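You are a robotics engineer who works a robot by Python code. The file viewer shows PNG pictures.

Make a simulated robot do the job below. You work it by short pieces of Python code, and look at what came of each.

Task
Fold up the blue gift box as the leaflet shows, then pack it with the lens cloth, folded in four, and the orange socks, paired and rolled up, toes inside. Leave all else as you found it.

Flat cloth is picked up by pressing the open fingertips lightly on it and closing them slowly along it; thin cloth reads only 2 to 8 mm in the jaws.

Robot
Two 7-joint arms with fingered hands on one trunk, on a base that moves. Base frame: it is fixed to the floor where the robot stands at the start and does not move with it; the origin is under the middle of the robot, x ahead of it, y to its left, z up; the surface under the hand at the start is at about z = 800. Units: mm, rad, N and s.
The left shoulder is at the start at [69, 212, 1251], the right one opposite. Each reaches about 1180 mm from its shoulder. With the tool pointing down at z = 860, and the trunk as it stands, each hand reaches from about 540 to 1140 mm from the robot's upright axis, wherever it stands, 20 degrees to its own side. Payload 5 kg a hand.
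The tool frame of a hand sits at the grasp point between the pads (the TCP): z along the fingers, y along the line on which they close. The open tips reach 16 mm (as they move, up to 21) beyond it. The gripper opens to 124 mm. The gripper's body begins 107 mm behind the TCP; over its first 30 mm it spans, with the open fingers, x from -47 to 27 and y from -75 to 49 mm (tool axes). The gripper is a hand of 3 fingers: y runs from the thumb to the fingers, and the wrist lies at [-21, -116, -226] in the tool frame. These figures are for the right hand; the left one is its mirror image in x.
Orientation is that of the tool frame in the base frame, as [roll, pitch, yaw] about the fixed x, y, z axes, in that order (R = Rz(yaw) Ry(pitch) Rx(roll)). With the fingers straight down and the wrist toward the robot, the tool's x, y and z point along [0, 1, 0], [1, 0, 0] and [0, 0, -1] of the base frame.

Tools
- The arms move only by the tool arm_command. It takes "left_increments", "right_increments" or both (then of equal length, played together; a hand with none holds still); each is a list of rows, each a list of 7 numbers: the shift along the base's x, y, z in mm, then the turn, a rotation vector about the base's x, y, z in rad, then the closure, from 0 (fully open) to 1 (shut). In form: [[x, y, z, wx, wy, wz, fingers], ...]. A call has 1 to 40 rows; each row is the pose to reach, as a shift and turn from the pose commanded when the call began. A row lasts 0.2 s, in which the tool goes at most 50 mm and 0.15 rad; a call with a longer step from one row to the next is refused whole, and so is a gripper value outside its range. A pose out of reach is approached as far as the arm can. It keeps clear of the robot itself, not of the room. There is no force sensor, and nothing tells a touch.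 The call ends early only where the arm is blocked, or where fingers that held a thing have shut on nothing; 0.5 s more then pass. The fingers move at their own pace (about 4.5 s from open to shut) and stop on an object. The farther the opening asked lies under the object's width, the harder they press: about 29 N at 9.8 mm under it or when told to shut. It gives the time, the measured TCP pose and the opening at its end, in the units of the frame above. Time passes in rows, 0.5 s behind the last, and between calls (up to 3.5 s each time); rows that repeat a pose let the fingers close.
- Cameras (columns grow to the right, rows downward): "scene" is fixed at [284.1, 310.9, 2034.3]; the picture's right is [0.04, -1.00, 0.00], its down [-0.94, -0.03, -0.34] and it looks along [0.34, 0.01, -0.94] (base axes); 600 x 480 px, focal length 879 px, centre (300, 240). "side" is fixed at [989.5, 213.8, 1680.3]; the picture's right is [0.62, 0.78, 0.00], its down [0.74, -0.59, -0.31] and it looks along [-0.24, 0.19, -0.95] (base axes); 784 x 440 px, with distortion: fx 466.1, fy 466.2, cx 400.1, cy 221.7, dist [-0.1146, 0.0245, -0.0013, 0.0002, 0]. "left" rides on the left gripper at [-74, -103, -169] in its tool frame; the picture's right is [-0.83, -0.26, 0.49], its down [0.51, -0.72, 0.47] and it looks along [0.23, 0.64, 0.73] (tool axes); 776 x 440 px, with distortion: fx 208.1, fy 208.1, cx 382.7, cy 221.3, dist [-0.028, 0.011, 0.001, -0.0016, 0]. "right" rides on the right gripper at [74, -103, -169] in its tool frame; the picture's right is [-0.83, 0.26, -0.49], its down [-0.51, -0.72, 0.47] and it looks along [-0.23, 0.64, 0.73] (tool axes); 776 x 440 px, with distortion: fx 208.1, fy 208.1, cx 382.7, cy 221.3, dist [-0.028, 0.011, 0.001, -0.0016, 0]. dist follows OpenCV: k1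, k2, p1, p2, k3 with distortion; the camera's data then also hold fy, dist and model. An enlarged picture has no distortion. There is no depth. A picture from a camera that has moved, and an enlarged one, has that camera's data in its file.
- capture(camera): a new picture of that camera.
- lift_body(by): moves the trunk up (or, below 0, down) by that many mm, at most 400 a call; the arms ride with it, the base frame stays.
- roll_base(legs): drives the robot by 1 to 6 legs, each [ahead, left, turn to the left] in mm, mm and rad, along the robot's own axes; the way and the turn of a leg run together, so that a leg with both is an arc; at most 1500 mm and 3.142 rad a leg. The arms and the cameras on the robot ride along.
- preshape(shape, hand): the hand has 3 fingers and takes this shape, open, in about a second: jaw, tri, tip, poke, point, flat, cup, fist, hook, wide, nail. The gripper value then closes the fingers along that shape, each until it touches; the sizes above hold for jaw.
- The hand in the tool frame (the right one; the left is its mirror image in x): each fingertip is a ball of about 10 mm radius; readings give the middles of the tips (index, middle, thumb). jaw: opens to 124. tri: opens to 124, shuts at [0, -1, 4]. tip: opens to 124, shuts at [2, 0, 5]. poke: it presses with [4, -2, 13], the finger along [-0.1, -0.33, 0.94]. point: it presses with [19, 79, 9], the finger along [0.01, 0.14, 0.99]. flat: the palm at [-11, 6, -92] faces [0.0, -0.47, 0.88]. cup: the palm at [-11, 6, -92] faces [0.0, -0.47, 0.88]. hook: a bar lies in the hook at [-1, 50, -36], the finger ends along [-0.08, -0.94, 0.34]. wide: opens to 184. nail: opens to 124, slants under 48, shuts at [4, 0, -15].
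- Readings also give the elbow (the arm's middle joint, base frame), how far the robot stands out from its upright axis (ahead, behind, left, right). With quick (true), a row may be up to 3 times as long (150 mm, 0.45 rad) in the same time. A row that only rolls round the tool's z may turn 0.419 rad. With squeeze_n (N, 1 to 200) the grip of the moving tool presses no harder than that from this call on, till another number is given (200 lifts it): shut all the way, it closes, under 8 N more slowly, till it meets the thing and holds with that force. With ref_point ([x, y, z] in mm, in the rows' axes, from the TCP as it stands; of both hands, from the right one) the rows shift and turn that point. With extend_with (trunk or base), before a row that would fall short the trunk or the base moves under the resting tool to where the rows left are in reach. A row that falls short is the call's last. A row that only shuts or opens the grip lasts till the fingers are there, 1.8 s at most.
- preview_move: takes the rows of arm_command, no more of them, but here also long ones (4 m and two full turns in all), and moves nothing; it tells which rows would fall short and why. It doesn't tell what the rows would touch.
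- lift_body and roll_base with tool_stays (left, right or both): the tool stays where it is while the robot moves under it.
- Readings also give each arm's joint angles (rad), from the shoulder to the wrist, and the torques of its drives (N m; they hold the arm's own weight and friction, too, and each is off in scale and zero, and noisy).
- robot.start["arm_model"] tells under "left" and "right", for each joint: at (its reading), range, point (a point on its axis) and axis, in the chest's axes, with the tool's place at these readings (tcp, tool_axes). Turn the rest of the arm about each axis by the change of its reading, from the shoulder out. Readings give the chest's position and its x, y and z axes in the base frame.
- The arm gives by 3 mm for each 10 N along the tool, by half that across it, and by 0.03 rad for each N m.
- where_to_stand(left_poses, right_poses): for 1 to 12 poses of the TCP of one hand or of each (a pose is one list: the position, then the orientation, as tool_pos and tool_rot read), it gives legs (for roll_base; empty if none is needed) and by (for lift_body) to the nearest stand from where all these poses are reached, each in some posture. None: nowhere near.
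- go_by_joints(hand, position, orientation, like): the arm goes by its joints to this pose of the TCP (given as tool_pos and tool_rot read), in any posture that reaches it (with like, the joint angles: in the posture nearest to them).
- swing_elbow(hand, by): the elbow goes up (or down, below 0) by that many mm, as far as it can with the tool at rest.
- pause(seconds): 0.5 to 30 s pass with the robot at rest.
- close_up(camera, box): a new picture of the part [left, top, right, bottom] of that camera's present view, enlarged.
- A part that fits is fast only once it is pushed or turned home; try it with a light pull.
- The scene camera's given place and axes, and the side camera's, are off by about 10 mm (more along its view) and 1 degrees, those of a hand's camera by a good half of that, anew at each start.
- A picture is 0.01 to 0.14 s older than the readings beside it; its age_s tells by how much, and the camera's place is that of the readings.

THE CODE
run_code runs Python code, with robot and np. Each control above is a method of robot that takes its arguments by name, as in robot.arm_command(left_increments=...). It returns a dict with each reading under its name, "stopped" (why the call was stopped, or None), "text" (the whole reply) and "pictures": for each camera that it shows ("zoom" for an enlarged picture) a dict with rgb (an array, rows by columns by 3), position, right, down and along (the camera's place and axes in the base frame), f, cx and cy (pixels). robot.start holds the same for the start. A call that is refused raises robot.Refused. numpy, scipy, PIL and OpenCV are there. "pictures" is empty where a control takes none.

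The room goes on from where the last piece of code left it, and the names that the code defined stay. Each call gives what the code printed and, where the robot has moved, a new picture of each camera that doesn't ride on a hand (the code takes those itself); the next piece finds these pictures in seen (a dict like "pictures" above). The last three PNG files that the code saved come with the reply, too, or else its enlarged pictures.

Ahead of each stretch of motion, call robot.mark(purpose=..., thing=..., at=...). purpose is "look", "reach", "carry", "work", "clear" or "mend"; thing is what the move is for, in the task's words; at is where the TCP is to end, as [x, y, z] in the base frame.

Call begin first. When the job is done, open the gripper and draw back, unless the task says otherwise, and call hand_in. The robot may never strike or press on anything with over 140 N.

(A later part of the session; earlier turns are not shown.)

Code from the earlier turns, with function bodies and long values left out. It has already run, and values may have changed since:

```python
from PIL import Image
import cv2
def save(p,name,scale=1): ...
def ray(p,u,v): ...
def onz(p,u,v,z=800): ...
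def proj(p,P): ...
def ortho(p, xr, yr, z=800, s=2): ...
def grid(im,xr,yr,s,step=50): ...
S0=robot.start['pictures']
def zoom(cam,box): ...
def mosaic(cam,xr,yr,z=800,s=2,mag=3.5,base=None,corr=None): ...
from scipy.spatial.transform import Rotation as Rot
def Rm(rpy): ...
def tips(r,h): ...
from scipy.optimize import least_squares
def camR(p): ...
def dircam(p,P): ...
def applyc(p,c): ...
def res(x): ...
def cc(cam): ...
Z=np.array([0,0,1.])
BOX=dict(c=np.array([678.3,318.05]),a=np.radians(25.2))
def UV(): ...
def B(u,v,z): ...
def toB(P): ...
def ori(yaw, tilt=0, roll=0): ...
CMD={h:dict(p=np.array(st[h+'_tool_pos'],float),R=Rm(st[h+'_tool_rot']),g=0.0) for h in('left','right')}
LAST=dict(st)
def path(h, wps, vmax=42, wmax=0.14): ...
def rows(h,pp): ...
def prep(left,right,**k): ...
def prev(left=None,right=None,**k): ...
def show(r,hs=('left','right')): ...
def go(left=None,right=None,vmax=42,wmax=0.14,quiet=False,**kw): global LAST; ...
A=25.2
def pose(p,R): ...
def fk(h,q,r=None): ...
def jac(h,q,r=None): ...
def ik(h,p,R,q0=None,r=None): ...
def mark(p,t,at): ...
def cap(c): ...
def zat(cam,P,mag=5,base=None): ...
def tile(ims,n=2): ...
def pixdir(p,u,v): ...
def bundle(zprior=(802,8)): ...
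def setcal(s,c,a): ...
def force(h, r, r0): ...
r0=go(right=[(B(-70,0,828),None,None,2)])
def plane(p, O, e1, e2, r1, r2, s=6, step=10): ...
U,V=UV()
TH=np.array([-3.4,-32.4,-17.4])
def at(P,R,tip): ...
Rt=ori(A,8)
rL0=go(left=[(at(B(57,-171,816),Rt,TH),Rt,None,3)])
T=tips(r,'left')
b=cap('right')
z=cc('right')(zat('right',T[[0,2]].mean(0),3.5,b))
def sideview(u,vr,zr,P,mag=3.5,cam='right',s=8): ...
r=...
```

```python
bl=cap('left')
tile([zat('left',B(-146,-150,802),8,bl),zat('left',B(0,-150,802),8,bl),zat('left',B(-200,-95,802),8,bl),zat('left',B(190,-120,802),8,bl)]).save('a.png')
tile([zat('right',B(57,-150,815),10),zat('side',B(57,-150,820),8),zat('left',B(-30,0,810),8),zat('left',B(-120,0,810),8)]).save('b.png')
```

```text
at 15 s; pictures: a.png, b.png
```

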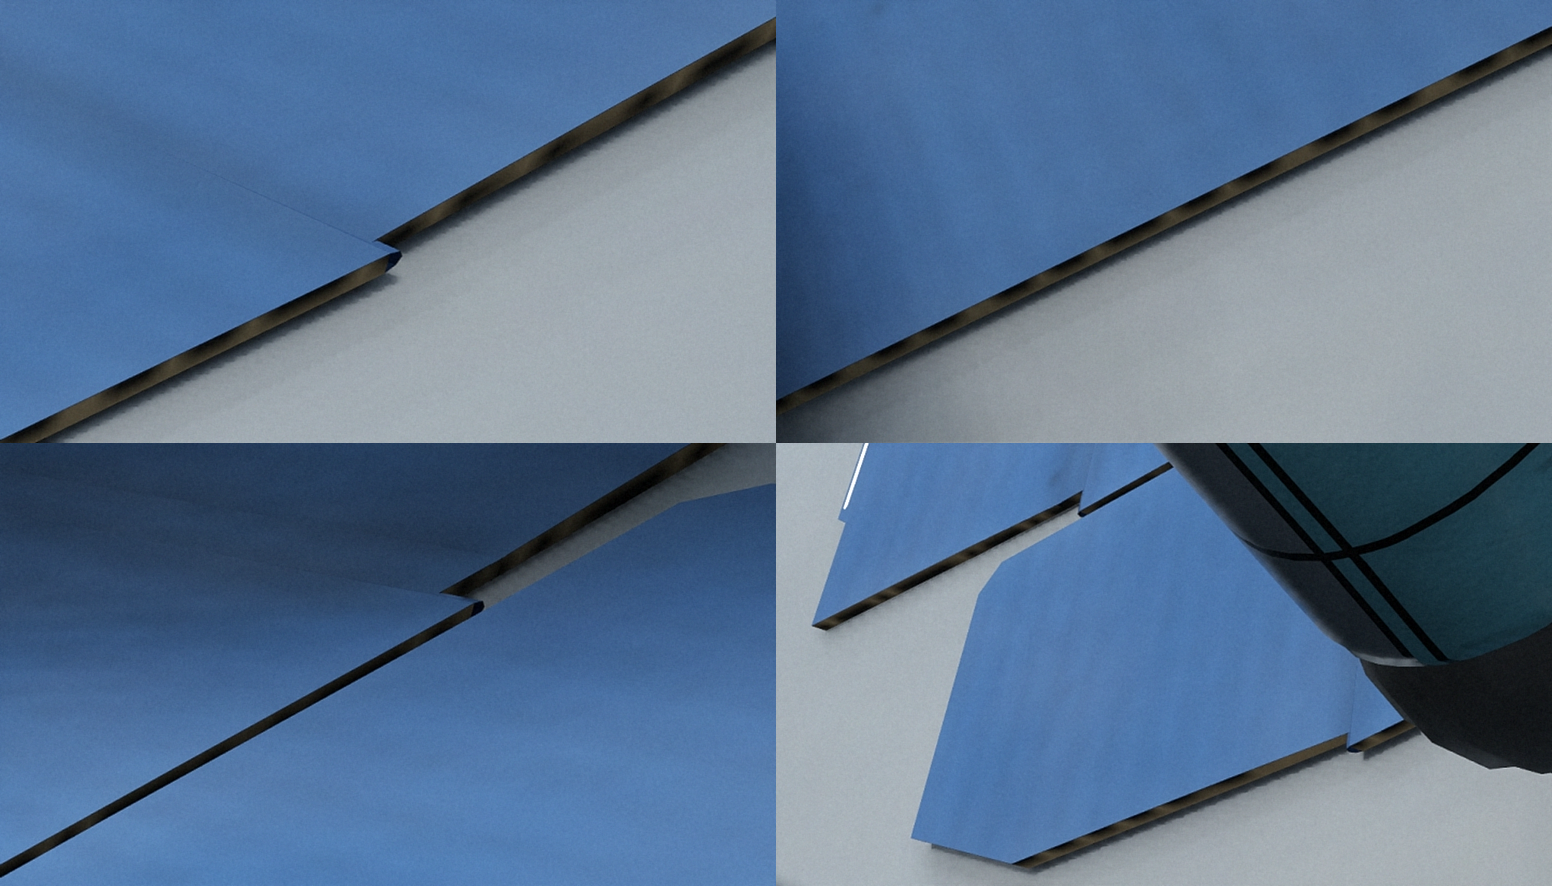

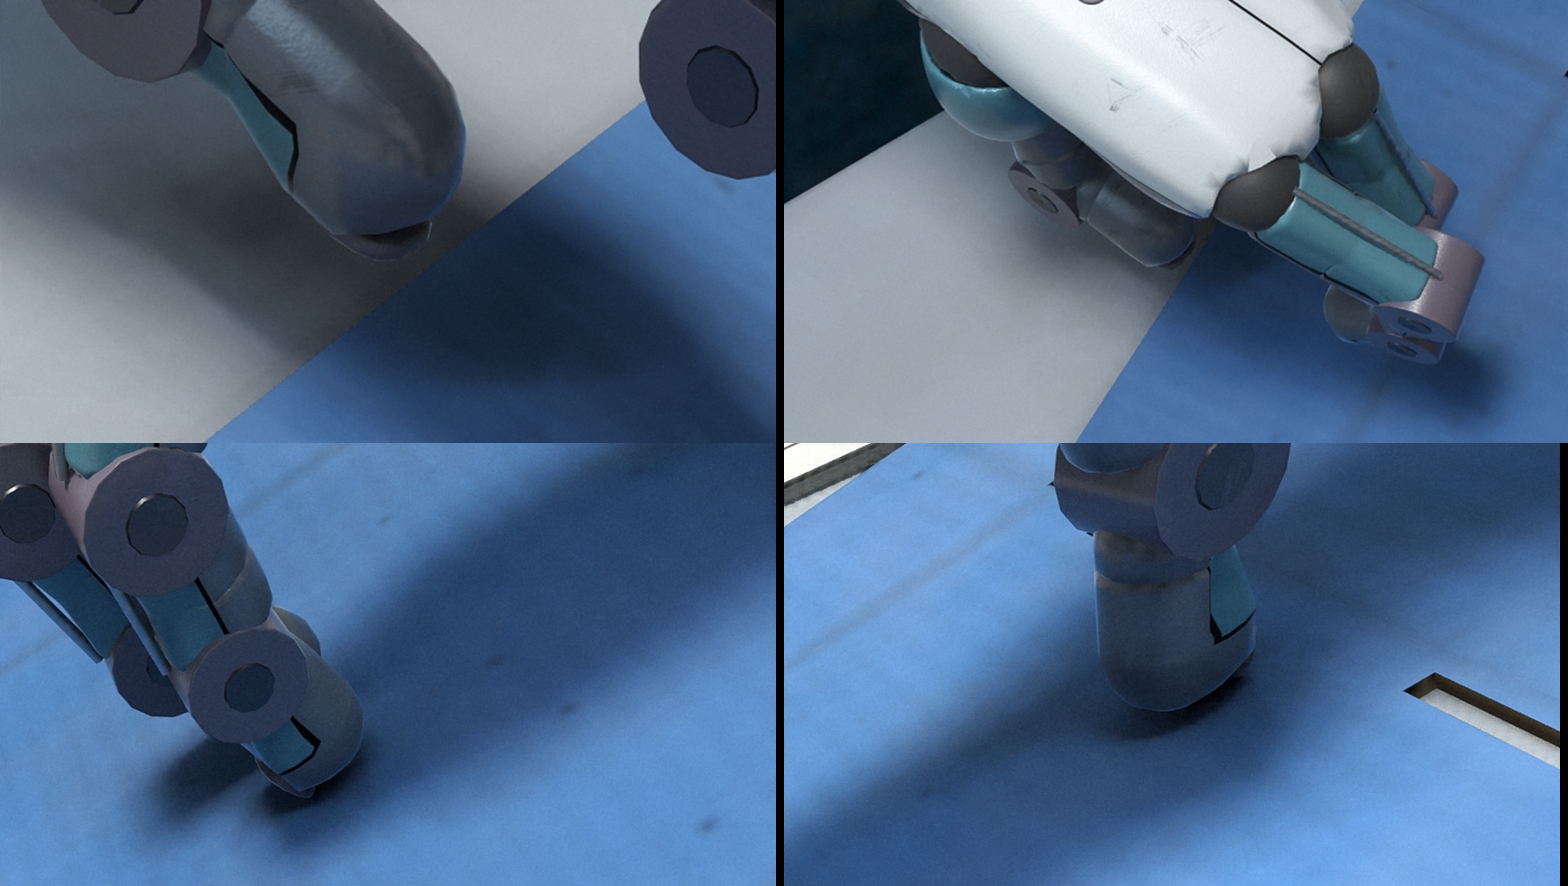

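```python
ZT0=801.8
def side0(u,v):
    d=dircam(S0['side'],[920-v/2.5,650-u/2.5,802]); p=cc('side')(S0['side']); w=camR(p)@d; return toB(p['position']+w*(ZT0-p['position'][2])/w[2])[:2]
for n,q in dict(wallcorner=(996,94),earroot=(998,97),ear1=(1140,42),ear2=(1208,42),ear3=(1248,127),ear4=(1243,141),gap=(1060,230),endw=(1211,163),inner0=(1214,169),inner1=(1367,106),tab0=(1396,152),tab1=(1429,222),slot0=(1075,296),slot1=(1122,375),crease_long=(700,405),crease_end=(1150,430),cre1=(1290,345),cre2=(1310,337),gap2=(1258,650),gap3=(405,540),gap4=(603,958),inl=(115,695),inl2=(297,1080)).items(): print(n,side0(*q).round(1),end='; ')
def outline():
    q=[(0,155.1),(146.4,155.1),None,(150,154),(207,151),None,(231,139),(231,103),None,(222,90),(281,88.5),(281,75),None,(281,20),(281,0)]
    segs=[]
    for a,b in zip(q[:-1],q[1:]):
        if a is None or b is None: continue
        for su in(1,-1):
            for sv in(1,-1): segs.append((np.array(a)*[su,sv],np.array(b)*[su,sv]))
    return segs
def bortho(p,ur,vr,z,s=2,step=50):
    U,V=UV(); return plane(p,B(0,0,z),-U,V,(-ur[1],-ur[0]),vr,s,step)
def fitbox(cams=('scene','side'),use=lambda a,b:True,pics=None,apply=True):
    U,V=UV(); pts=[]
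    for cam in cams:
        p=cc(cam)((pics or {}).get(cam) or cap(cam)); im=p['rgb'].astype(np.float32); bl=(im[...,2]-im[...,0])/(im.sum(2)+30)
        for a,b in outline():
            if not use(a,b): continue
            L=np.linalg.norm(b-a); t=(b-a)/L; n=np.array([t[1],-t[0]]); n*=np.sign(n@(a+b))
            for s_ in np.arange(4,L-3,4):
                c=a+t*s_; d=np.arange(-14,14.1,.25); P=np.array([B(*(c+n*k),ZT0) for k in d]); uv=proj(p,P).astype(np.float32)
                val=cv2.remap(bl,uv[:,0][None]-.5*0,uv[:,1][None],cv2.INTER_LINEAR)[0]
                hi,lo=np.median(val[:12]),np.median(val[-12:])
                if hi>.15 and .0<lo<.09:
                    k=np.where(val<(hi+lo)/2)[0][0]; pts.append((c,n,d[k]))
    C=np.array([p[0] for p in pts]); N=np.array([p[1] for p in pts]); D=np.array([p[2] for p in pts])
    # box axes (u,v) are left-handed seen from above: a turn to the left takes v toward u
    Am=np.c_[N,N[:,0]*C[:,1]-N[:,1]*C[:,0],np.ones(len(D))]
    s=least_squares(lambda x:np.r_[Am@x-D,x[3]*3],np.zeros(4),loss='cauchy',f_scale=.7)
    print(len(D),'pts; du,dv',s.x[:2],'da deg',np.degrees(s.x[2]),'grow',s.x[3],'mad',np.median(np.abs(s.fun)))
    if apply: BOX['c']=BOX['c']+s.x[0]*U[:2]+s.x[1]*V[:2]; BOX['a']+=s.x[2]
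print(); fitbox(pics=S0,apply=False); BOX0=dict(BOX); fitbox(); fitbox(); print(BOX,np.degrees(BOX['a']))
```

```text
wallcorner [-146.6  155. ]; earroot [-146.9  153.6]; ear1 [-208.3  149.3]; ear2 [-233.2  137.6]; ear3 [-233.2   99.6]; ear4 [-229.    95.3]; gap [-146.7   94.2]; endw [-213.5   92.8]; inner0 [-213.6   90.1]; inner1 [-280.4   86.8]; tab0 [-283.1   65. ]; tab1 [-283.2   33.6]; slot0 [-140.8   67.5]; slot1 [-144.4   30.4]; crease_long [15.3 92.1]; crease_end [-145.2    5.4]; cre1 [-211.1   12.5]; cre2 [-219.8   12. ]; gap2 [-146.8  -93.8]; gap3 [146.6  93.4]; gap4 [146.3 -94. ]; inl [279.6  86.5]; inl2 [279.5 -86. ]; 
563 pts; du,dv [ 0.686 -0.073] da deg 0.08362875610064038 grow -0.30546982979052467 mad 0.8116047402687843
484 pts; du,dv [0.536 4.795] da deg -1.187533381719374 grow -0.38788232861094246 mad 1.3332104008431553
503 pts; du,dv [-0.043  0.118] da deg -0.11470374696200282 grow -0.524124401483007 mad 1.3407109797648151
{'c': array([683.332, 318.644]), 'a': np.float64(0.417765459531655)} 23.936197657507222
at 15 s; pictures: none, as the robot has not moved
```

```python
def outline():
    q=[(0,155),(146.4,155),None,(150,153.4),(208,149.3),None,(233.1,137),(233.1,100),None,(232,89.2),(280,86.6),(280,68),None,(280,30),(280,0)]
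    segs=[]
    for a,b in zip(q[:-1],q[1:]):
        if a is None or b is None: continue
        for su in(1,-1):
            for sv in(1,-1): segs.append((np.array(a)*[su,sv],np.array(b)*[su,sv]))
    return segs
fitbox(); A=np.degrees(BOX['a']); Rt=ori(A,6)
mark('mend','blue gift box',at(B(50,-159,808),Rt,TH))
pR=CMD['right']['p'].copy(); pR[2]=806
r=go(right=[(pR,None,None,3)],left=[(at(B(53,-168,820),Rt,TH),Rt,None,2),(at(B(50,-171,808.5),Rt,TH),Rt,None,2),(at(B(50,-159,808.5),Rt,TH),Rt,None,4)])
print('F',force('left',r,rL0),toB(tips(r,'left'))[[0,2]],'FR',force('right',r,r0))
tile([zat('right',B(50,-155,808),10),zat('left',B(50,-155,808),8),zat('left',B(-146,-150,802),8),zat('side',B(50,-155,810),8)]).save('b.png')
```

```text
516 pts; du,dv [-0.246  0.101] da deg -0.0035754757474677455 grow 0.018462024462590765 mad 0.7425937813543978
t 17.3
left [546.1, 315.6, 797.0] err [-1.5 -1.   2.4] [-0.     0.     0.002] w 43.5 tips [[-3.0, 31.3, -14.8], [13.3, -5.4, -56.9], [-1.6, -32.8, -14.8]] 
   q [0.318, 0.613, -0.147, 2.342, 0.035, -1.522, 0.862] tau [11.28, 15.56, 6.38, 10.51, -1.86, 0.88, 0.08]
right [708.8, 251.8, 815.7] err [ 0.4 -0.5  9.7] [ 0.    -0.004 -0.003] w 83.2 tips [[7.9, 49.9, 4.9], [-15.9, 52.4, 4.0], [-0.1, -54.4, 3.0]] 
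   q [1.639, 0.045, -1.388, 1.08, 1.723, -1.201, -1.122] tau [33.74, -5.4, 7.11, 4.18, -0.16, -0.22, -0.29]
F [-0.633 -0.585  2.804] [[  50.178  -97.181  814.987]
 [  51.482 -160.933  808.295]] FR [ 1.105 -1.233 17.196]
at 17 s; pictures: scene, side, b.png
```

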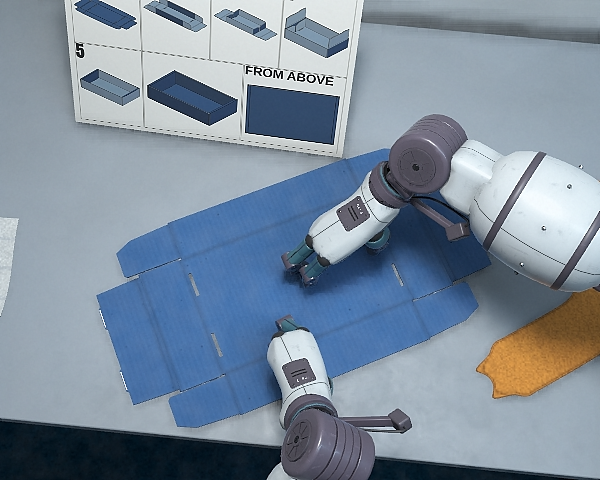

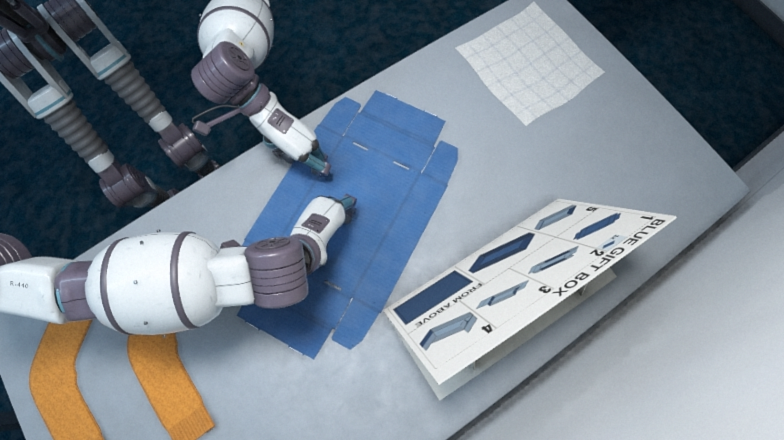

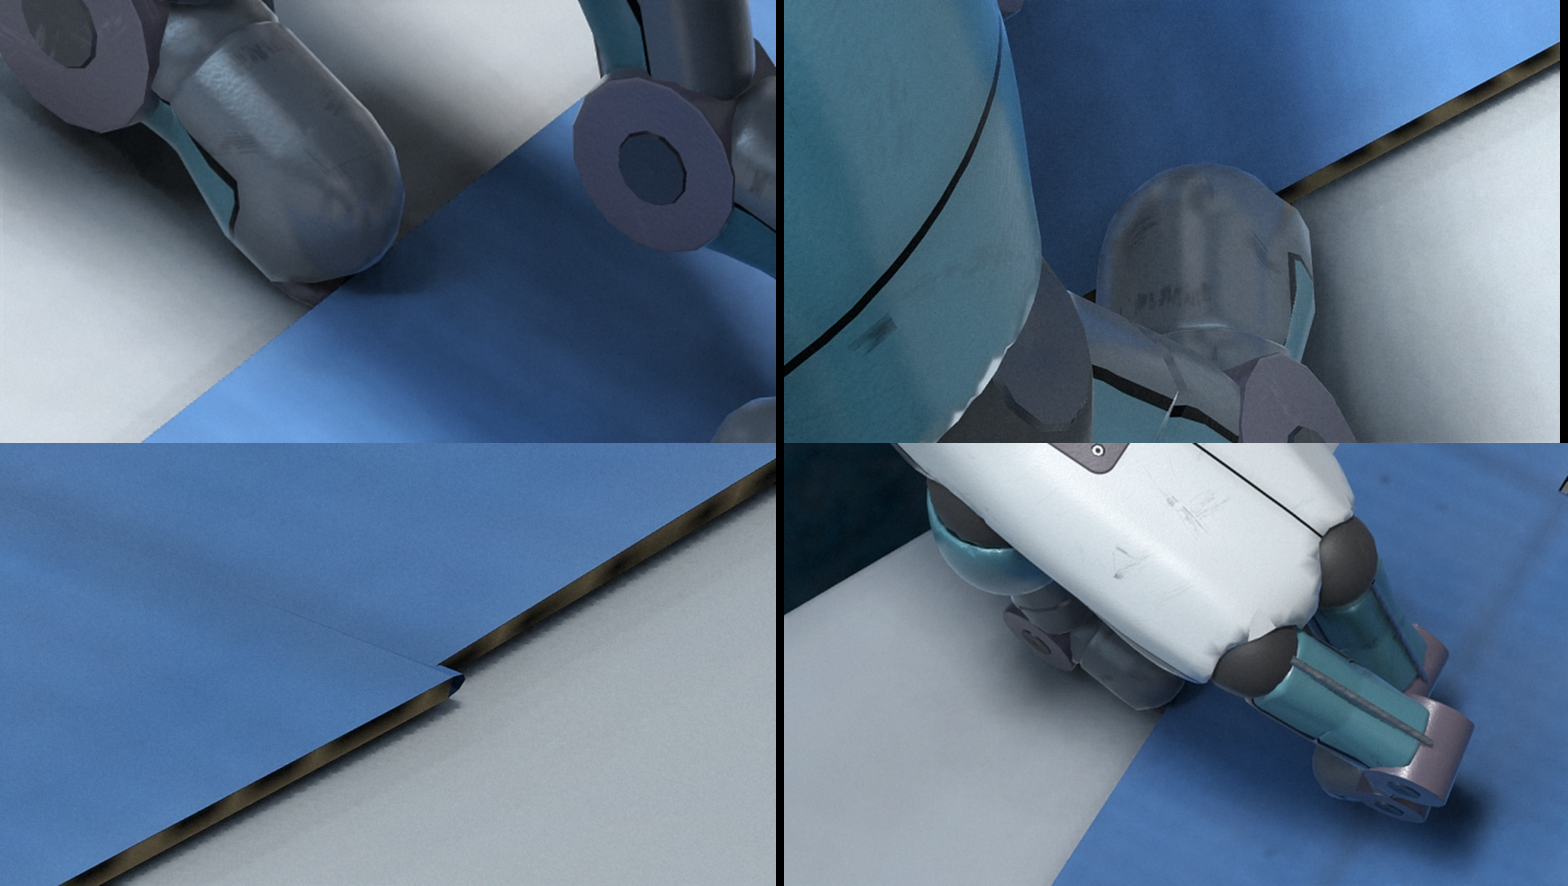

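```python
mark('work','blue gift box',at(B(50,-155,818),Rt,TH))
r=go(left=[(at(B(50,-155,808.5),Rt,TH),Rt,None,2),(at(B(50,-155,818),Rt,TH),Rt,None,4)])
print('F',force('left',r,rL0),toB(tips(r,'left'))[[0,2]],'FR',force('right',r,r0)); show(r,['right'])
tile([zat('right',B(50,-155,815),10),zat('left',B(50,-155,815),8),zat('left',B(-146,-150,806),8),zat('side',B(50,-155,815),8)]).save('b.png')
```

```text
t 19.0
left [548.9, 316.9, 803.8] err [-2.4 -1.3 -0.3] [ 0.003 -0.003 -0.003] w 43.5 tips [[-3.0, 31.3, -14.8], [13.3, -5.4, -56.9], [-1.6, -33.8, -15.5]] 
   q [0.33, 0.614, -0.143, 2.346, 0.044, -1.532, 0.855] tau [15.66, 16.41, 8.64, 13.39, -2.96, 2.56, 0.33]
F [-5.494 -0.523 -3.916] [[  50.076  -94.179  821.899]
 [  51.651 -158.967  815.542]] FR [ 1.729 -1.621 17.313]
right [709.2, 252.2, 815.6] err [ 0.8 -0.1  9.6] [-0.001 -0.002 -0.005] w 83.2 tips [[7.9, 49.9, 4.9], [-15.5, 52.4, 4.0], [-0.1, -54.4, 3.0]] 
   q [1.639, 0.045, -1.388, 1.079, 1.723, -1.201, -1.121] tau [33.04, -5.19, 7.2, 4.87, 0.0, -0.22, -0.28]
at 19 s; pictures: scene, side, b.png
```

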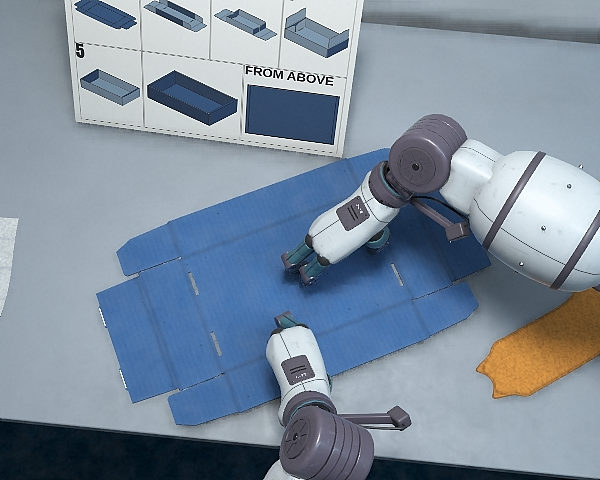

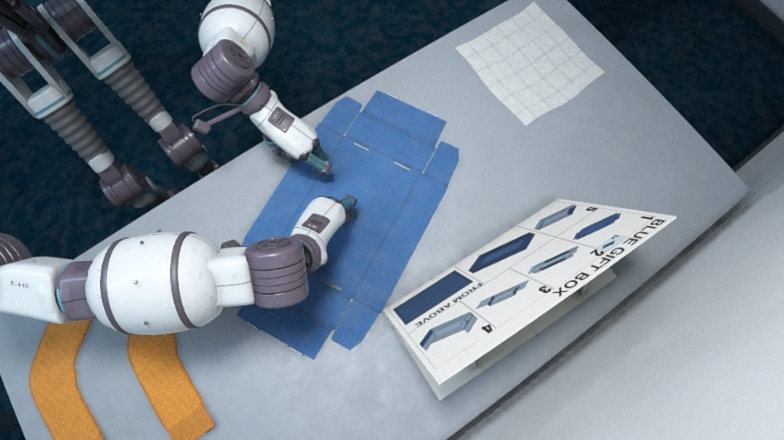

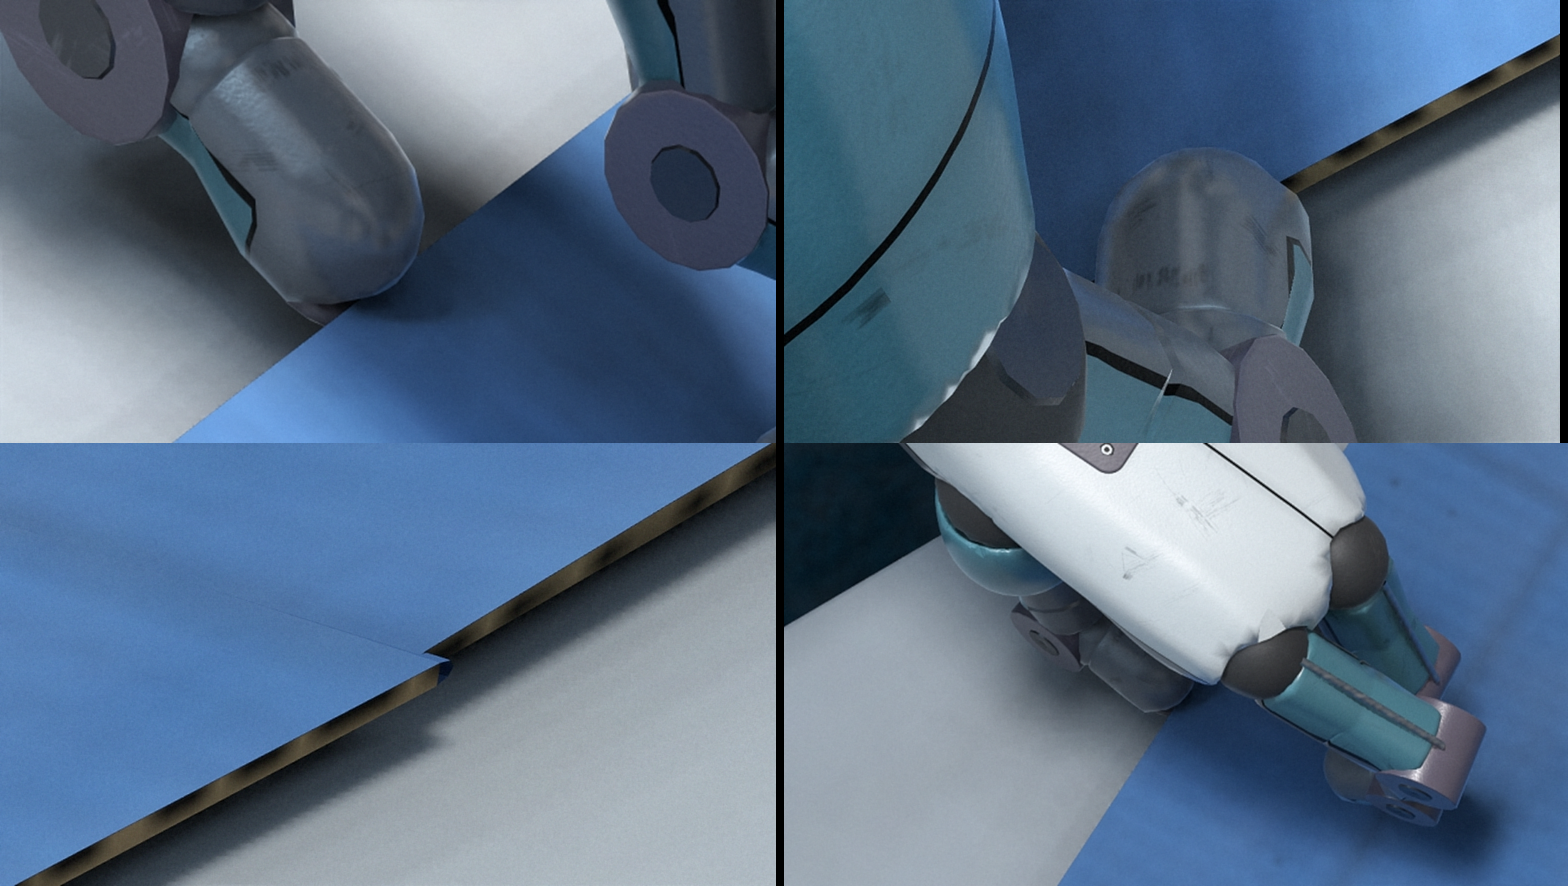

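```python
U,V=UV()
NT=TH+Rt.T@(6*V-8*Z); print(NT)
def arcn(th,rad=58.5,u=50):
    t=np.radians(th); R=ori(A,np.interp(th,[7,90],[6,-20]))
    return (at(B(u,-91.3-rad*np.cos(t),800.3+rad*np.sin(t)),R,NT),R,None)
mark('work','blue gift box',arcn(55)[0])
r=go(left=[arcn(t) for t in (14,20,27,34,41,48,55)])
print('F',force('left',r,rL0),toB(tips(r,'left'))[[0,2]],'FR',force('right',r,r0)); show(r,['right'])
tile([zat('right',B(50,-125,850),5),cap('left'),cap('right'),zat('side',B(50,-125,850),4)]).save('b.png')
```

```text
[ -3.4   -27.269  -8.817]
t 20.9
left [568.1, 326.6, 833.9] err [-3.  -0.4 -1.3] [ 0.002 -0.004 -0.005] w 42.9 tips [[-3.0, 31.3, -14.8], [13.3, -5.4, -56.9], [-3.3, -31.3, -17.2]] 
   q [0.539, 0.611, -0.091, 2.243, 0.353, -1.799, 0.768] tau [21.6, 17.14, 8.82, 10.73, -2.29, 2.32, 0.28]
F [-4.66  -0.073 -4.156] [[  51.081  -69.02   843.737]
 [  51.119 -130.516  855.686]] FR [ 3.251  0.771 16.336]
right [709.7, 252.6, 815.4] err [1.3 0.3 9.4] [ 0.001 -0.005 -0.007] w 83.8 tips [[8.2, 52.5, 4.9], [-15.5, 52.4, 4.0], [-1.6, -54.1, 2.3]] 
   q [1.639, 0.045, -1.388, 1.08, 1.723, -1.197, -1.121] tau [33.14, -4.9, 7.06, 4.43, 0.08, -0.91, -0.1]
at 21 s; pictures: scene, side, b.png
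```

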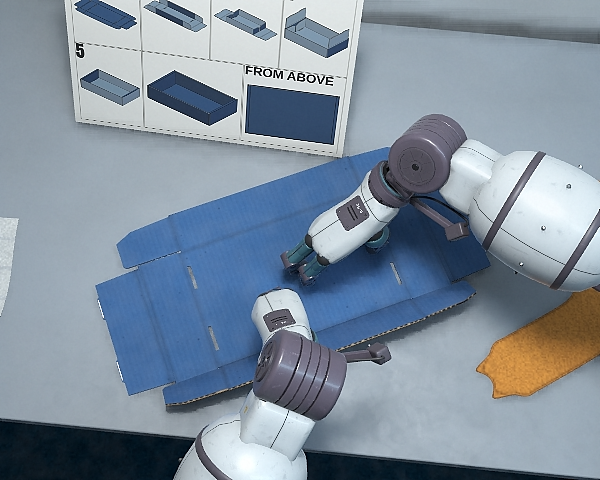

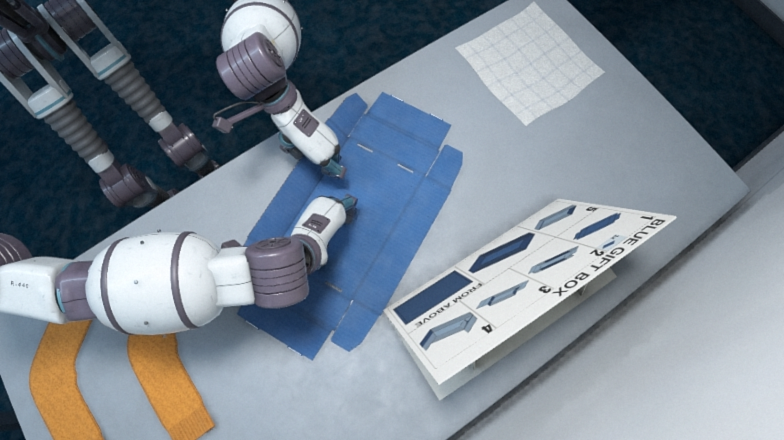

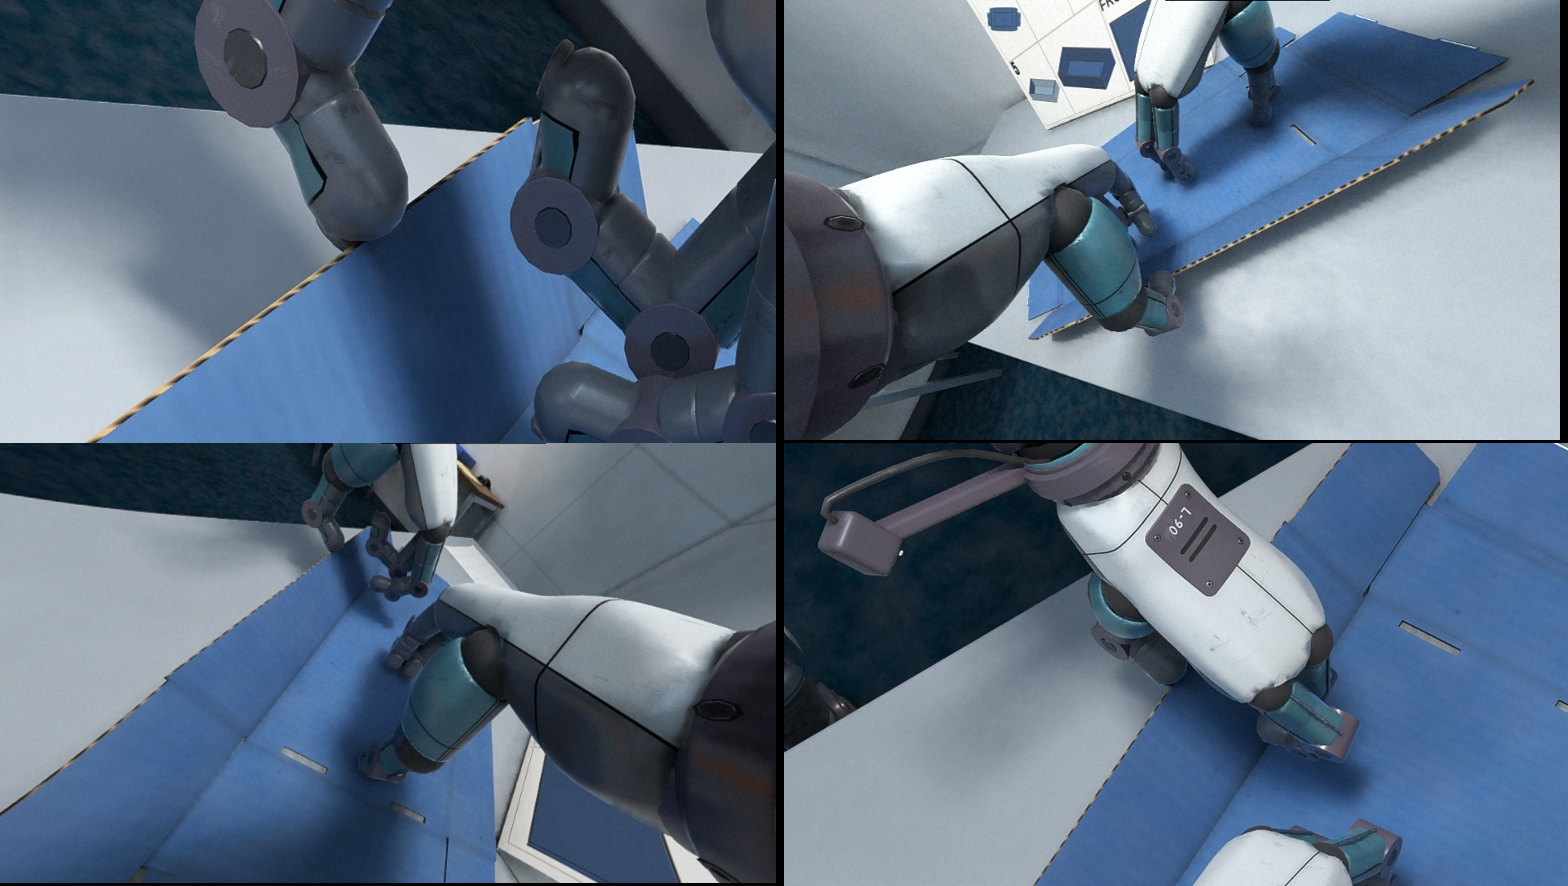

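```python
fitbox(use=lambda a,b:(a[1]+b[1]>0) or min(abs(a[1]),abs(b[1]))<92);fitbox(use=lambda a,b:(a[1]+b[1]>0) or min(abs(a[1]),abs(b[1]))<92)
print(BOX,np.degrees(BOX['a']),toB(tips(LAST,'left')))
HV=92.5; HU=146.0; HZ=800.6
def model(wn=0,wf=0,ears=(0,0,0,0),eR=(0,0,0),eL=(0,0,0)):
    # ears: near-right, near-left, far-right, far-left ; returns polylines in box coordinates
    out=[np.array([[-HU,-HV,HZ],[HU,-HV,HZ],[HU,HV,HZ],[-HU,HV,HZ],[-HU,-HV,HZ]])]
    for sv,w,es in((-1,wn,ears[:2]),(1,wf,ears[2:])):
        t=np.radians(w); d=np.array([0,sv*np.cos(t),np.sin(t)]); n=np.array([0,-sv*np.sin(t),np.cos(t)]); o=np.array([0,sv*HV,HZ]); e=np.array([1.,0,0])
        out.append(np.array([o-146.6*e,o-146.6*e+62.5*d,o+146.6*e+62.5*d,o+146.6*e]))
        for su,a in zip((-1,1),es):
            a=np.radians(a); k=su*e*np.cos(a)+n*np.sin(a)
            out.append(np.array([o+su*145*e+k*(x-145)+d*(y-HV) for x,y in((145,94.5),(229,95.3),(233.2,99.6),(233.2,137.6),(208.3,149.3),(145,153.7))]))
    for su,ang in((-1,eR),(1,eL)):
        o=np.array([su*HU,0,HZ]); t=0
        for a,L,w0,w1 in zip(ang,(65,8.7,60.4),(93,90,89.7),(93,89.7,86.6)):
            t+=np.radians(a); o1=o+L*np.array([su*np.cos(t),0,np.sin(t)]); y=np.array([0,1.,0])
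            out.append(np.array([o+w0*y,o1+w1*y,o1-w1*y,o-w0*y])); o=o1
    return out
def overlay(p,cam,polys,col=(255,255,0)):
    im=np.ascontiguousarray(p['rgb']).copy(); q=cc(cam)(p)
    for pl in polys:
        for a,b in zip(pl[:-1],pl[1:]):
            P=np.array([B(*(a+(b-a)*t)) for t in np.linspace(0,1,12)])
            if ((P-q['position'])@q['along']<20).any(): continue
            uv=proj(q,P); 
            if np.abs(uv).max()<5000: cv2.polylines(im,[np.round(uv*8).astype(np.int32)],False,col,1,cv2.LINE_AA,3)
    return im
m=model(wn=48)
tile([overlay(zat(c,B(*P),mg),c,m) for c,P,mg in(('scene',(150,-100,820),3),('scene',(-150,-100,820),3),('side',(150,-50,820),4),('left',(-150,-100,820),3))]).save('a.png')
```

```text
280 pts; du,dv [-0.411  6.119] da deg -1.3597793954705204 grow 0.24166004614555792 mad 0.5663053859806091
346 pts; du,dv [-0.011  1.031] da deg -0.2885253660727056 grow 0.06368559139265924 mad 0.8406391730083443
{'c': array([690.239, 320.952]), 'a': np.float64(0.38893471054230716)} 22.284317420216524 [[  49.315  -77.619  843.737]
 [  64.916 -107.817  890.956]
 [  47.584 -139.091  855.686]]
at 21 s; pictures: a.png
```

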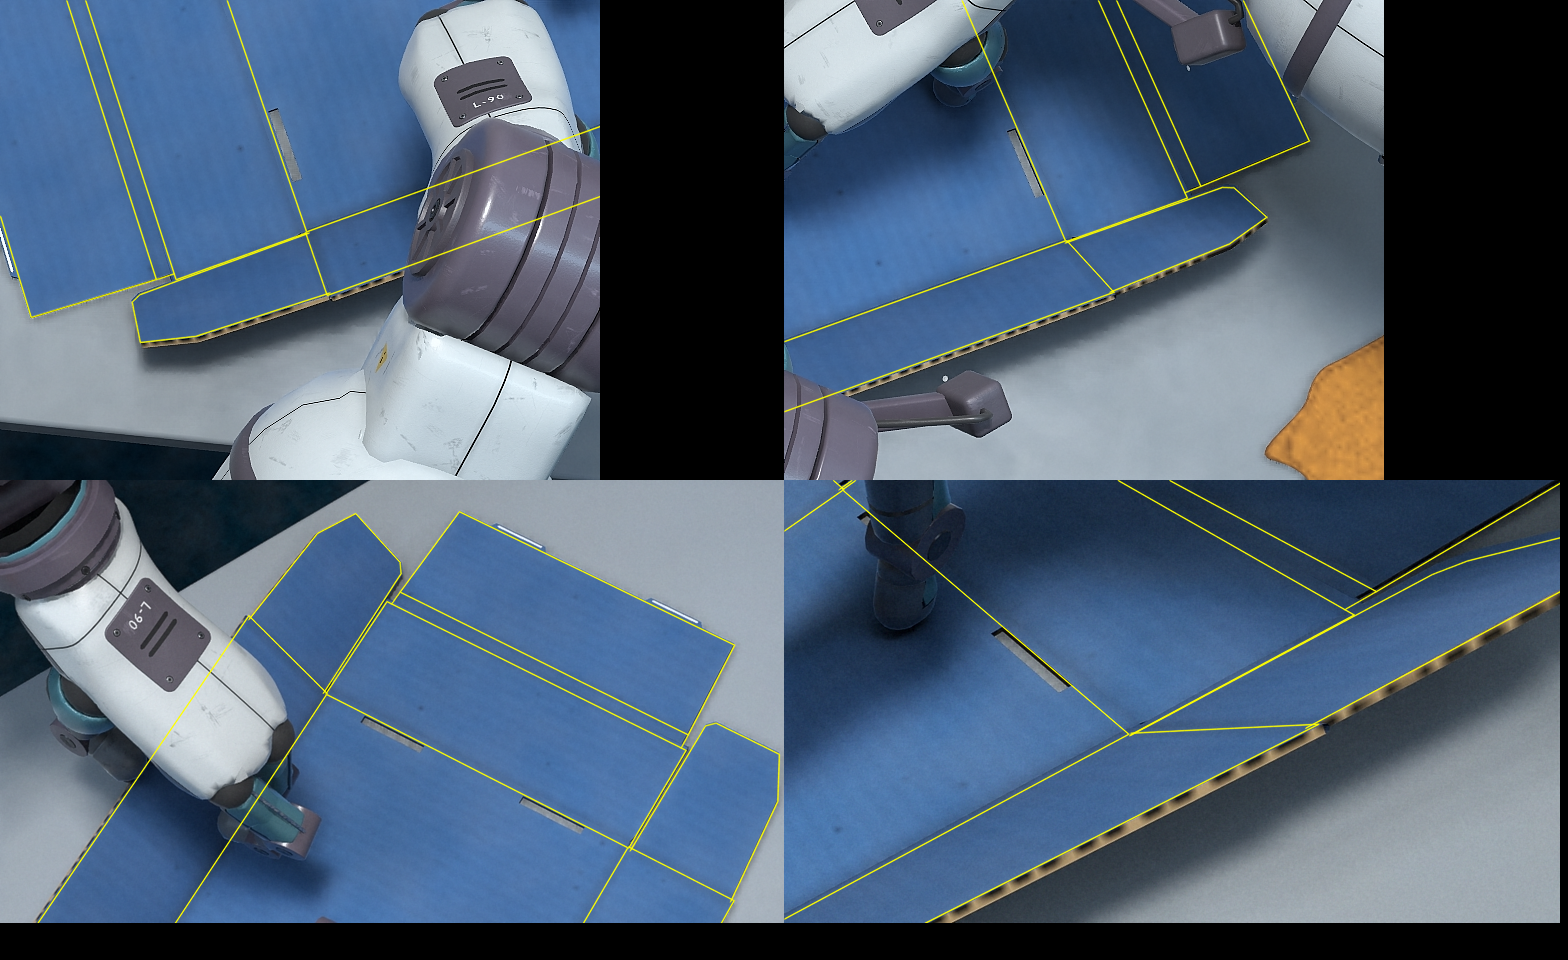

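```python
P=B(-135,155,803)
tile([zat('scene',P,6),zat('right',P,5),zat('left',P,8),overlay(zat('side',P,6),'side',m)]).save('a.png')
d=np.abs(cap('scene')['rgb'].astype(int)-S0['scene']['rgb'].astype(int)).sum(2); Image.fromarray(np.clip(d*2,0,255).astype(np.uint8)).save('b.png')
```

```text
at 21 s; pictures: a.png, b.png
```

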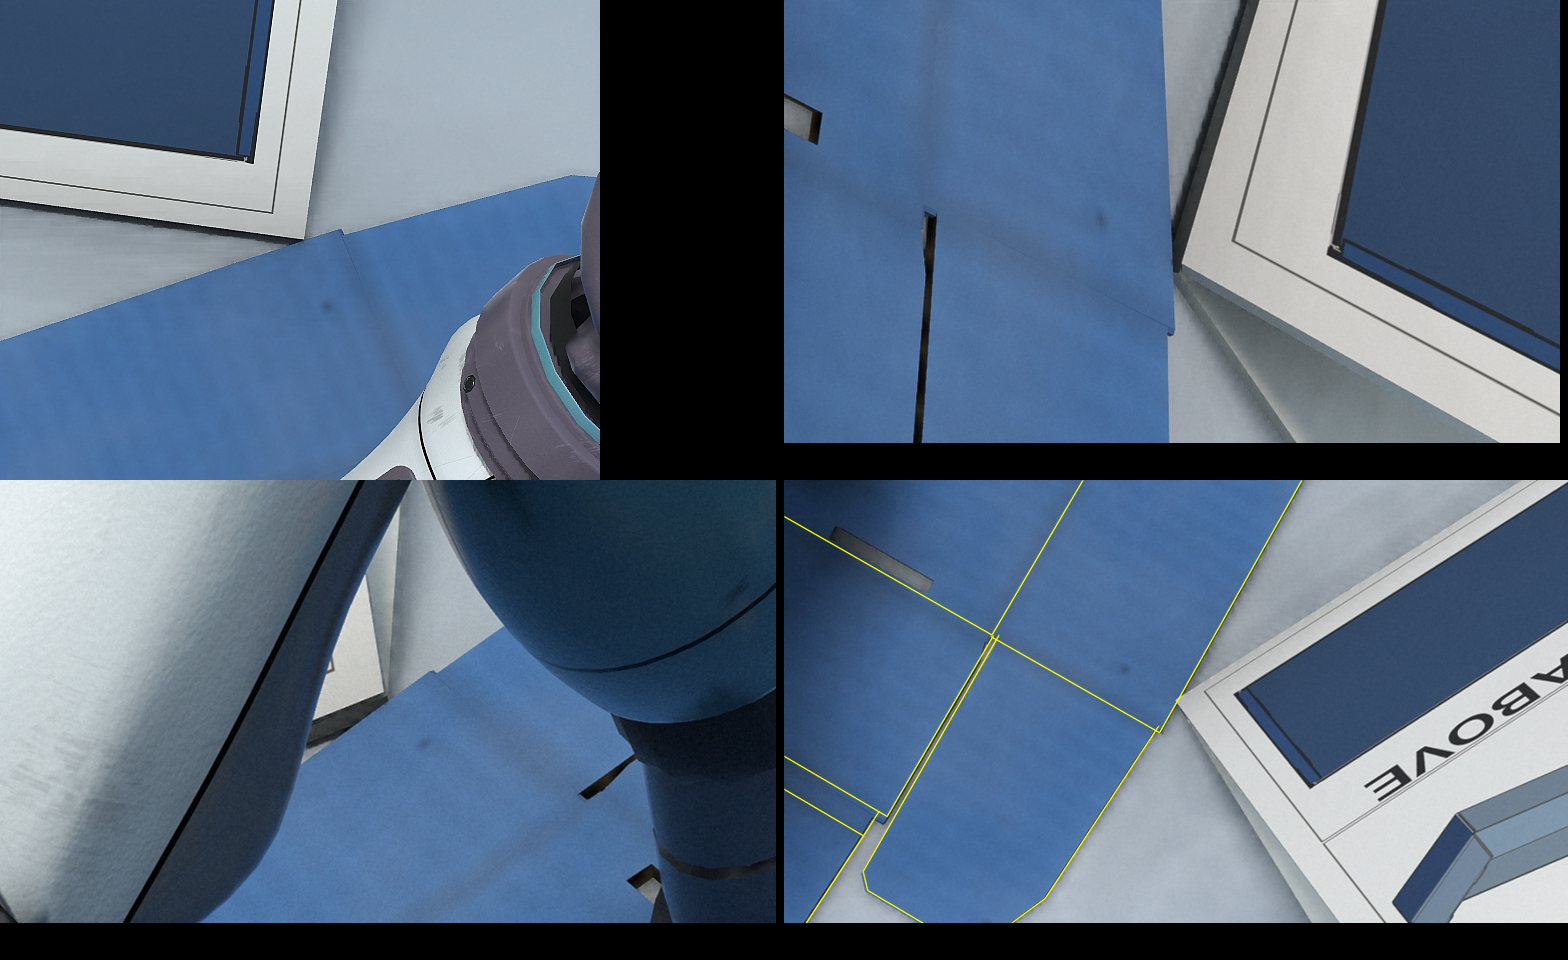

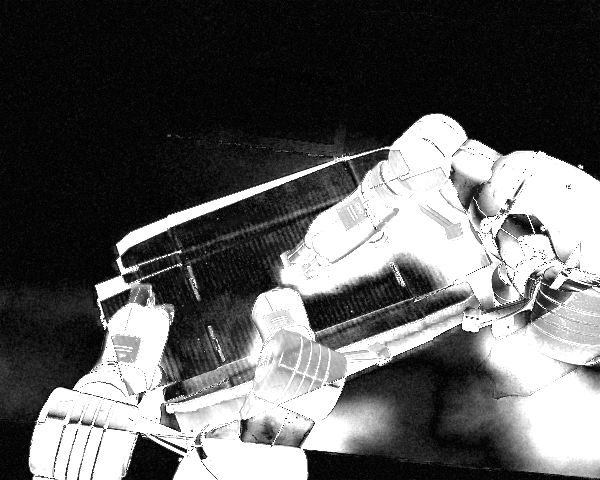

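```python
U,V=UV(); A=np.degrees(BOX['a'])
n0=toB(CMD['left']['p']+CMD['left']['R']@NT); print(n0, toB(np.array(LAST['left_tool_pos'])+Rm(LAST['left_tool_rot'])@NT))
def arcn(th,dv,rad=59,u=n0[0]):
    t=np.radians(th); R=ori(A,np.interp(th,[7,90],[6,-20]))
    return (at(B(u,-92.5+dv-rad*np.cos(t),800.3+rad*np.sin(t)),R,NT),R,None)
ths=np.linspace(56,104,9); dvs=np.linspace(0,-9,9)
pR=CMD['right']['p'].copy(); pR[2]=799.5; RR=CMD['right']['R']@Rot.from_euler('x',1.5,degrees=True).as_matrix()
mark('work','blue gift box',arcn(ths[-1],dvs[-1])[0])
r=go(left=[(None,None,None)]+[arcn(t,d) for t,d in zip(ths,dvs)],right=[(pR,RR,None,2),(pR-11*V,None,None,8)])
print('F',force('left',r,rL0),toB(tips(r,'left'))[[0,2]],'FR',force('right',r,r0))
far=lambda a,b:(a[1]+b[1]>0) or min(abs(a[1]),abs(b[1]))<92
fitbox(use=far);fitbox(use=far)
m=model(wn=100)
tile([overlay(zat(c,B(*P),mg),c,m) for c,P,mg in(('scene',(150,-100,820),3),('right',(50,-80,850),3),('side',(150,-50,820),4),('left',(-150,-100,820),3))]).save('a.png')
```

```text
[  46.628 -133.4    848.22 ] [  47.547 -136.389  846.785]
t 23.4
left [609.9, 341.7, 845.8] err [-1.6 -1.   5.9] [-0.001 -0.003 -0.003] w 43.8 tips [[-3.0, 31.3, -14.8], [13.3, -5.4, -56.9], [-2.9, -31.7, -18.1]] 
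   q [0.745, 0.702, -0.187, 2.032, 0.613, -1.862, 0.785] tau [19.71, 17.58, 6.98, 5.1, -1.88, 0.71, -0.07]
right [701.6, 249.9, 815.1] err [ 3.3  1.8 15.6] [ 0.028 -0.002 -0.008] w 83.5 tips [[6.2, 51.7, 4.2], [-15.5, 52.4, 4.0], [-4.3, -55.7, 3.0]] 
   q [1.63, 0.065, -1.389, 1.122, 1.707, -1.183, -1.1] tau [23.33, -3.89, -1.41, 4.11, -0.56, -3.5, 0.03]
F [ 0.145 -2.541  1.083] [[ 46.575 -32.014 849.093]
 [ 46.883 -90.146 873.598]] FR [10.17   5.209 28.594]
344 pts; du,dv [ 0.093 -0.518] da deg -0.14069514709629033 grow 0.040681077163955706 mad 0.8313902123739181
346 pts; du,dv [-0.015  0.056] da deg 0.0017143174747826233 grow 0.02410263571315555 mad 0.8299293620181738
at 23 s; pictures: scene, side, a.png
```

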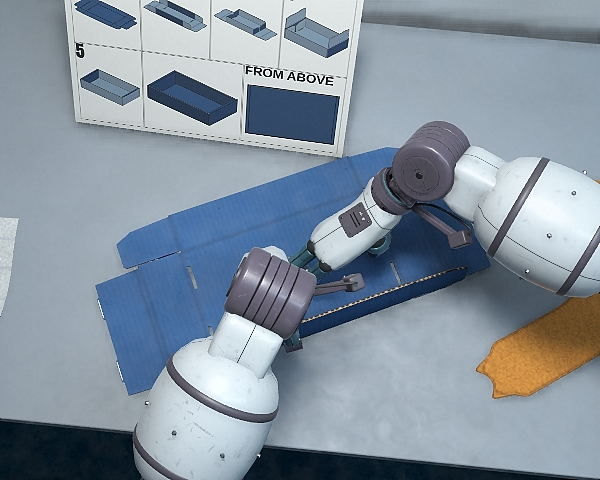

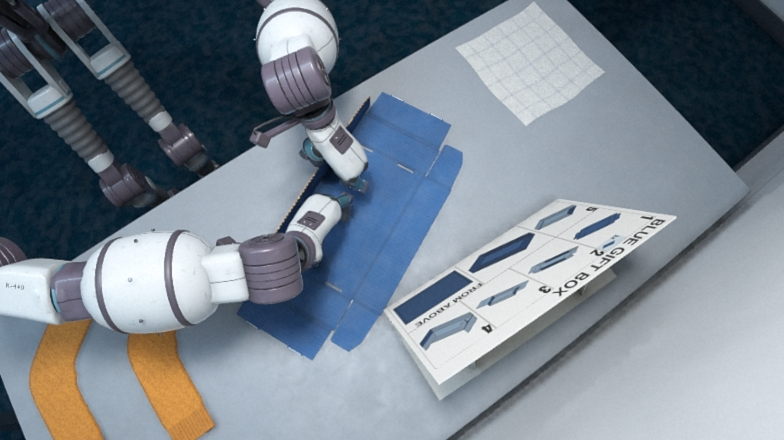

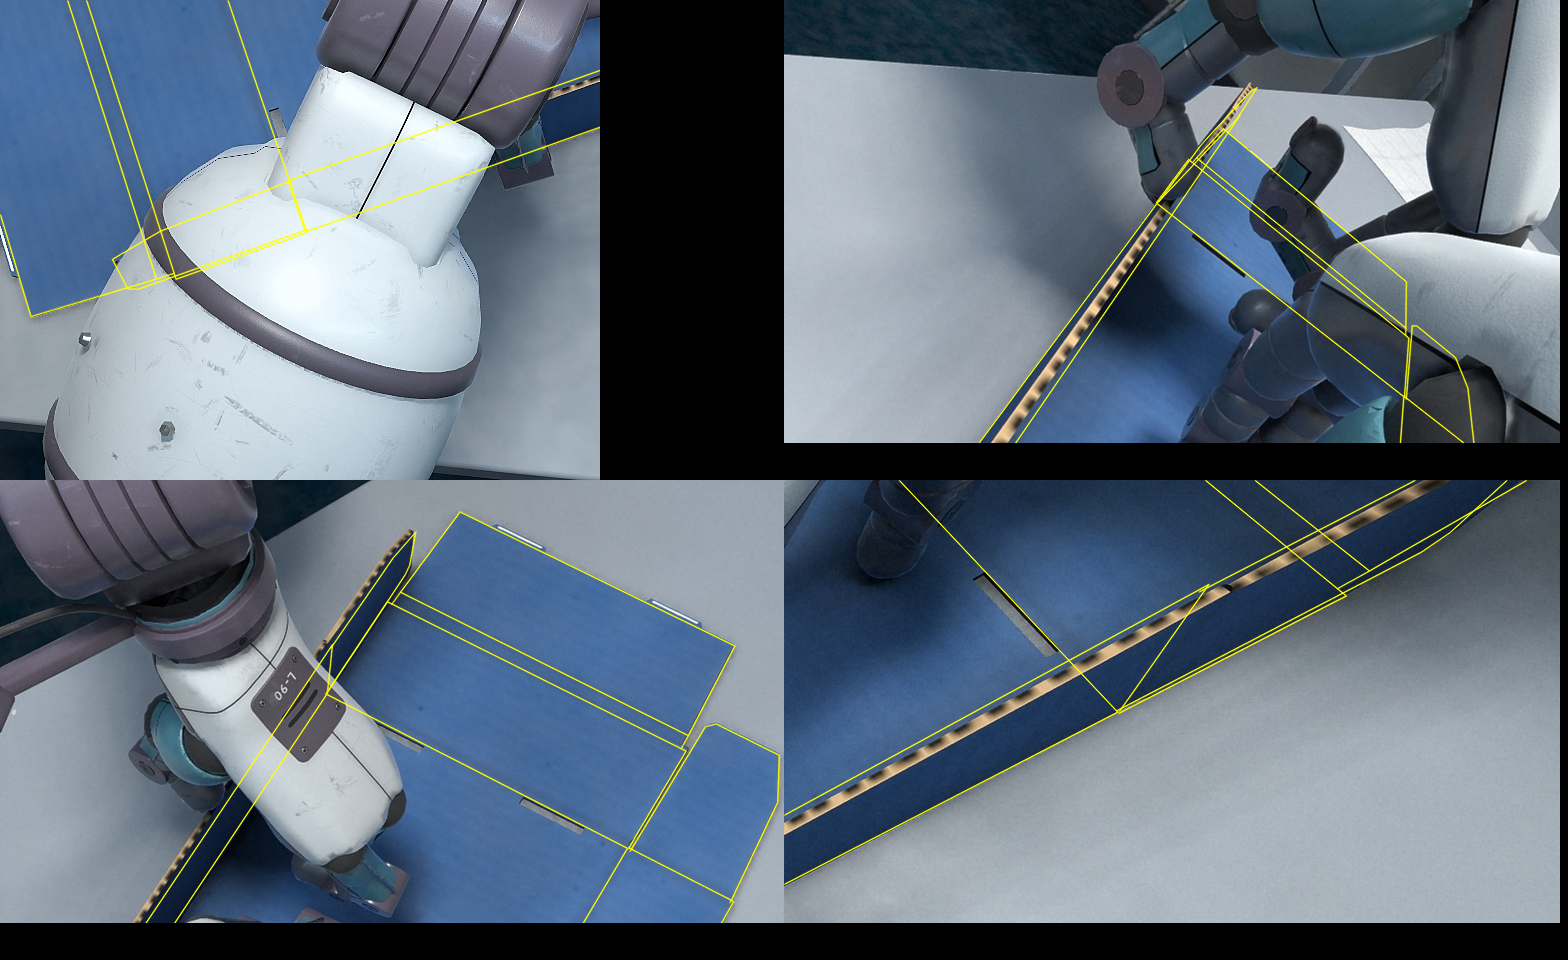

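```python
U,V=UV(); A=np.degrees(BOX['a'])
w=[arcn(t,0,60) for t in (103,109)]
mark('work','blue gift box',w[-1][0]+16*Z)
r=go(left=w+[(w[-1][0]+[0,0,0],None,None),(w[-1][0]+16*Z,None,None,2)])
def wallfit(cam,P,mg,polys): return overlay(zat(cam,B(*P),mg),cam,polys)
m=model(wn=90)
tile([wallfit(c,P,mg,m) for c,P,mg in(('scene',(-150,-100,820),3),('right',(50,-80,850),3),('side',(150,-50,820),4),('left',(-150,-100,820),3))]).save('a.png')
```

```text
t 25.6
left [624.1, 348.3, 855.3] err [-0.2  0.1 -0.1] [ 0.001 -0.003  0.001] w 42.9 tips [[-3.0, 31.3, -14.8], [13.3, -5.4, -56.9], [-2.2, -31.5, -16.1]] 
   q [0.801, 0.752, -0.237, 2.002, 0.665, -1.838, 0.817] tau [25.35, 18.85, 10.13, 9.1, -1.42, 0.61, -0.04]
at 26 s; pictures: scene, side, a.png
```

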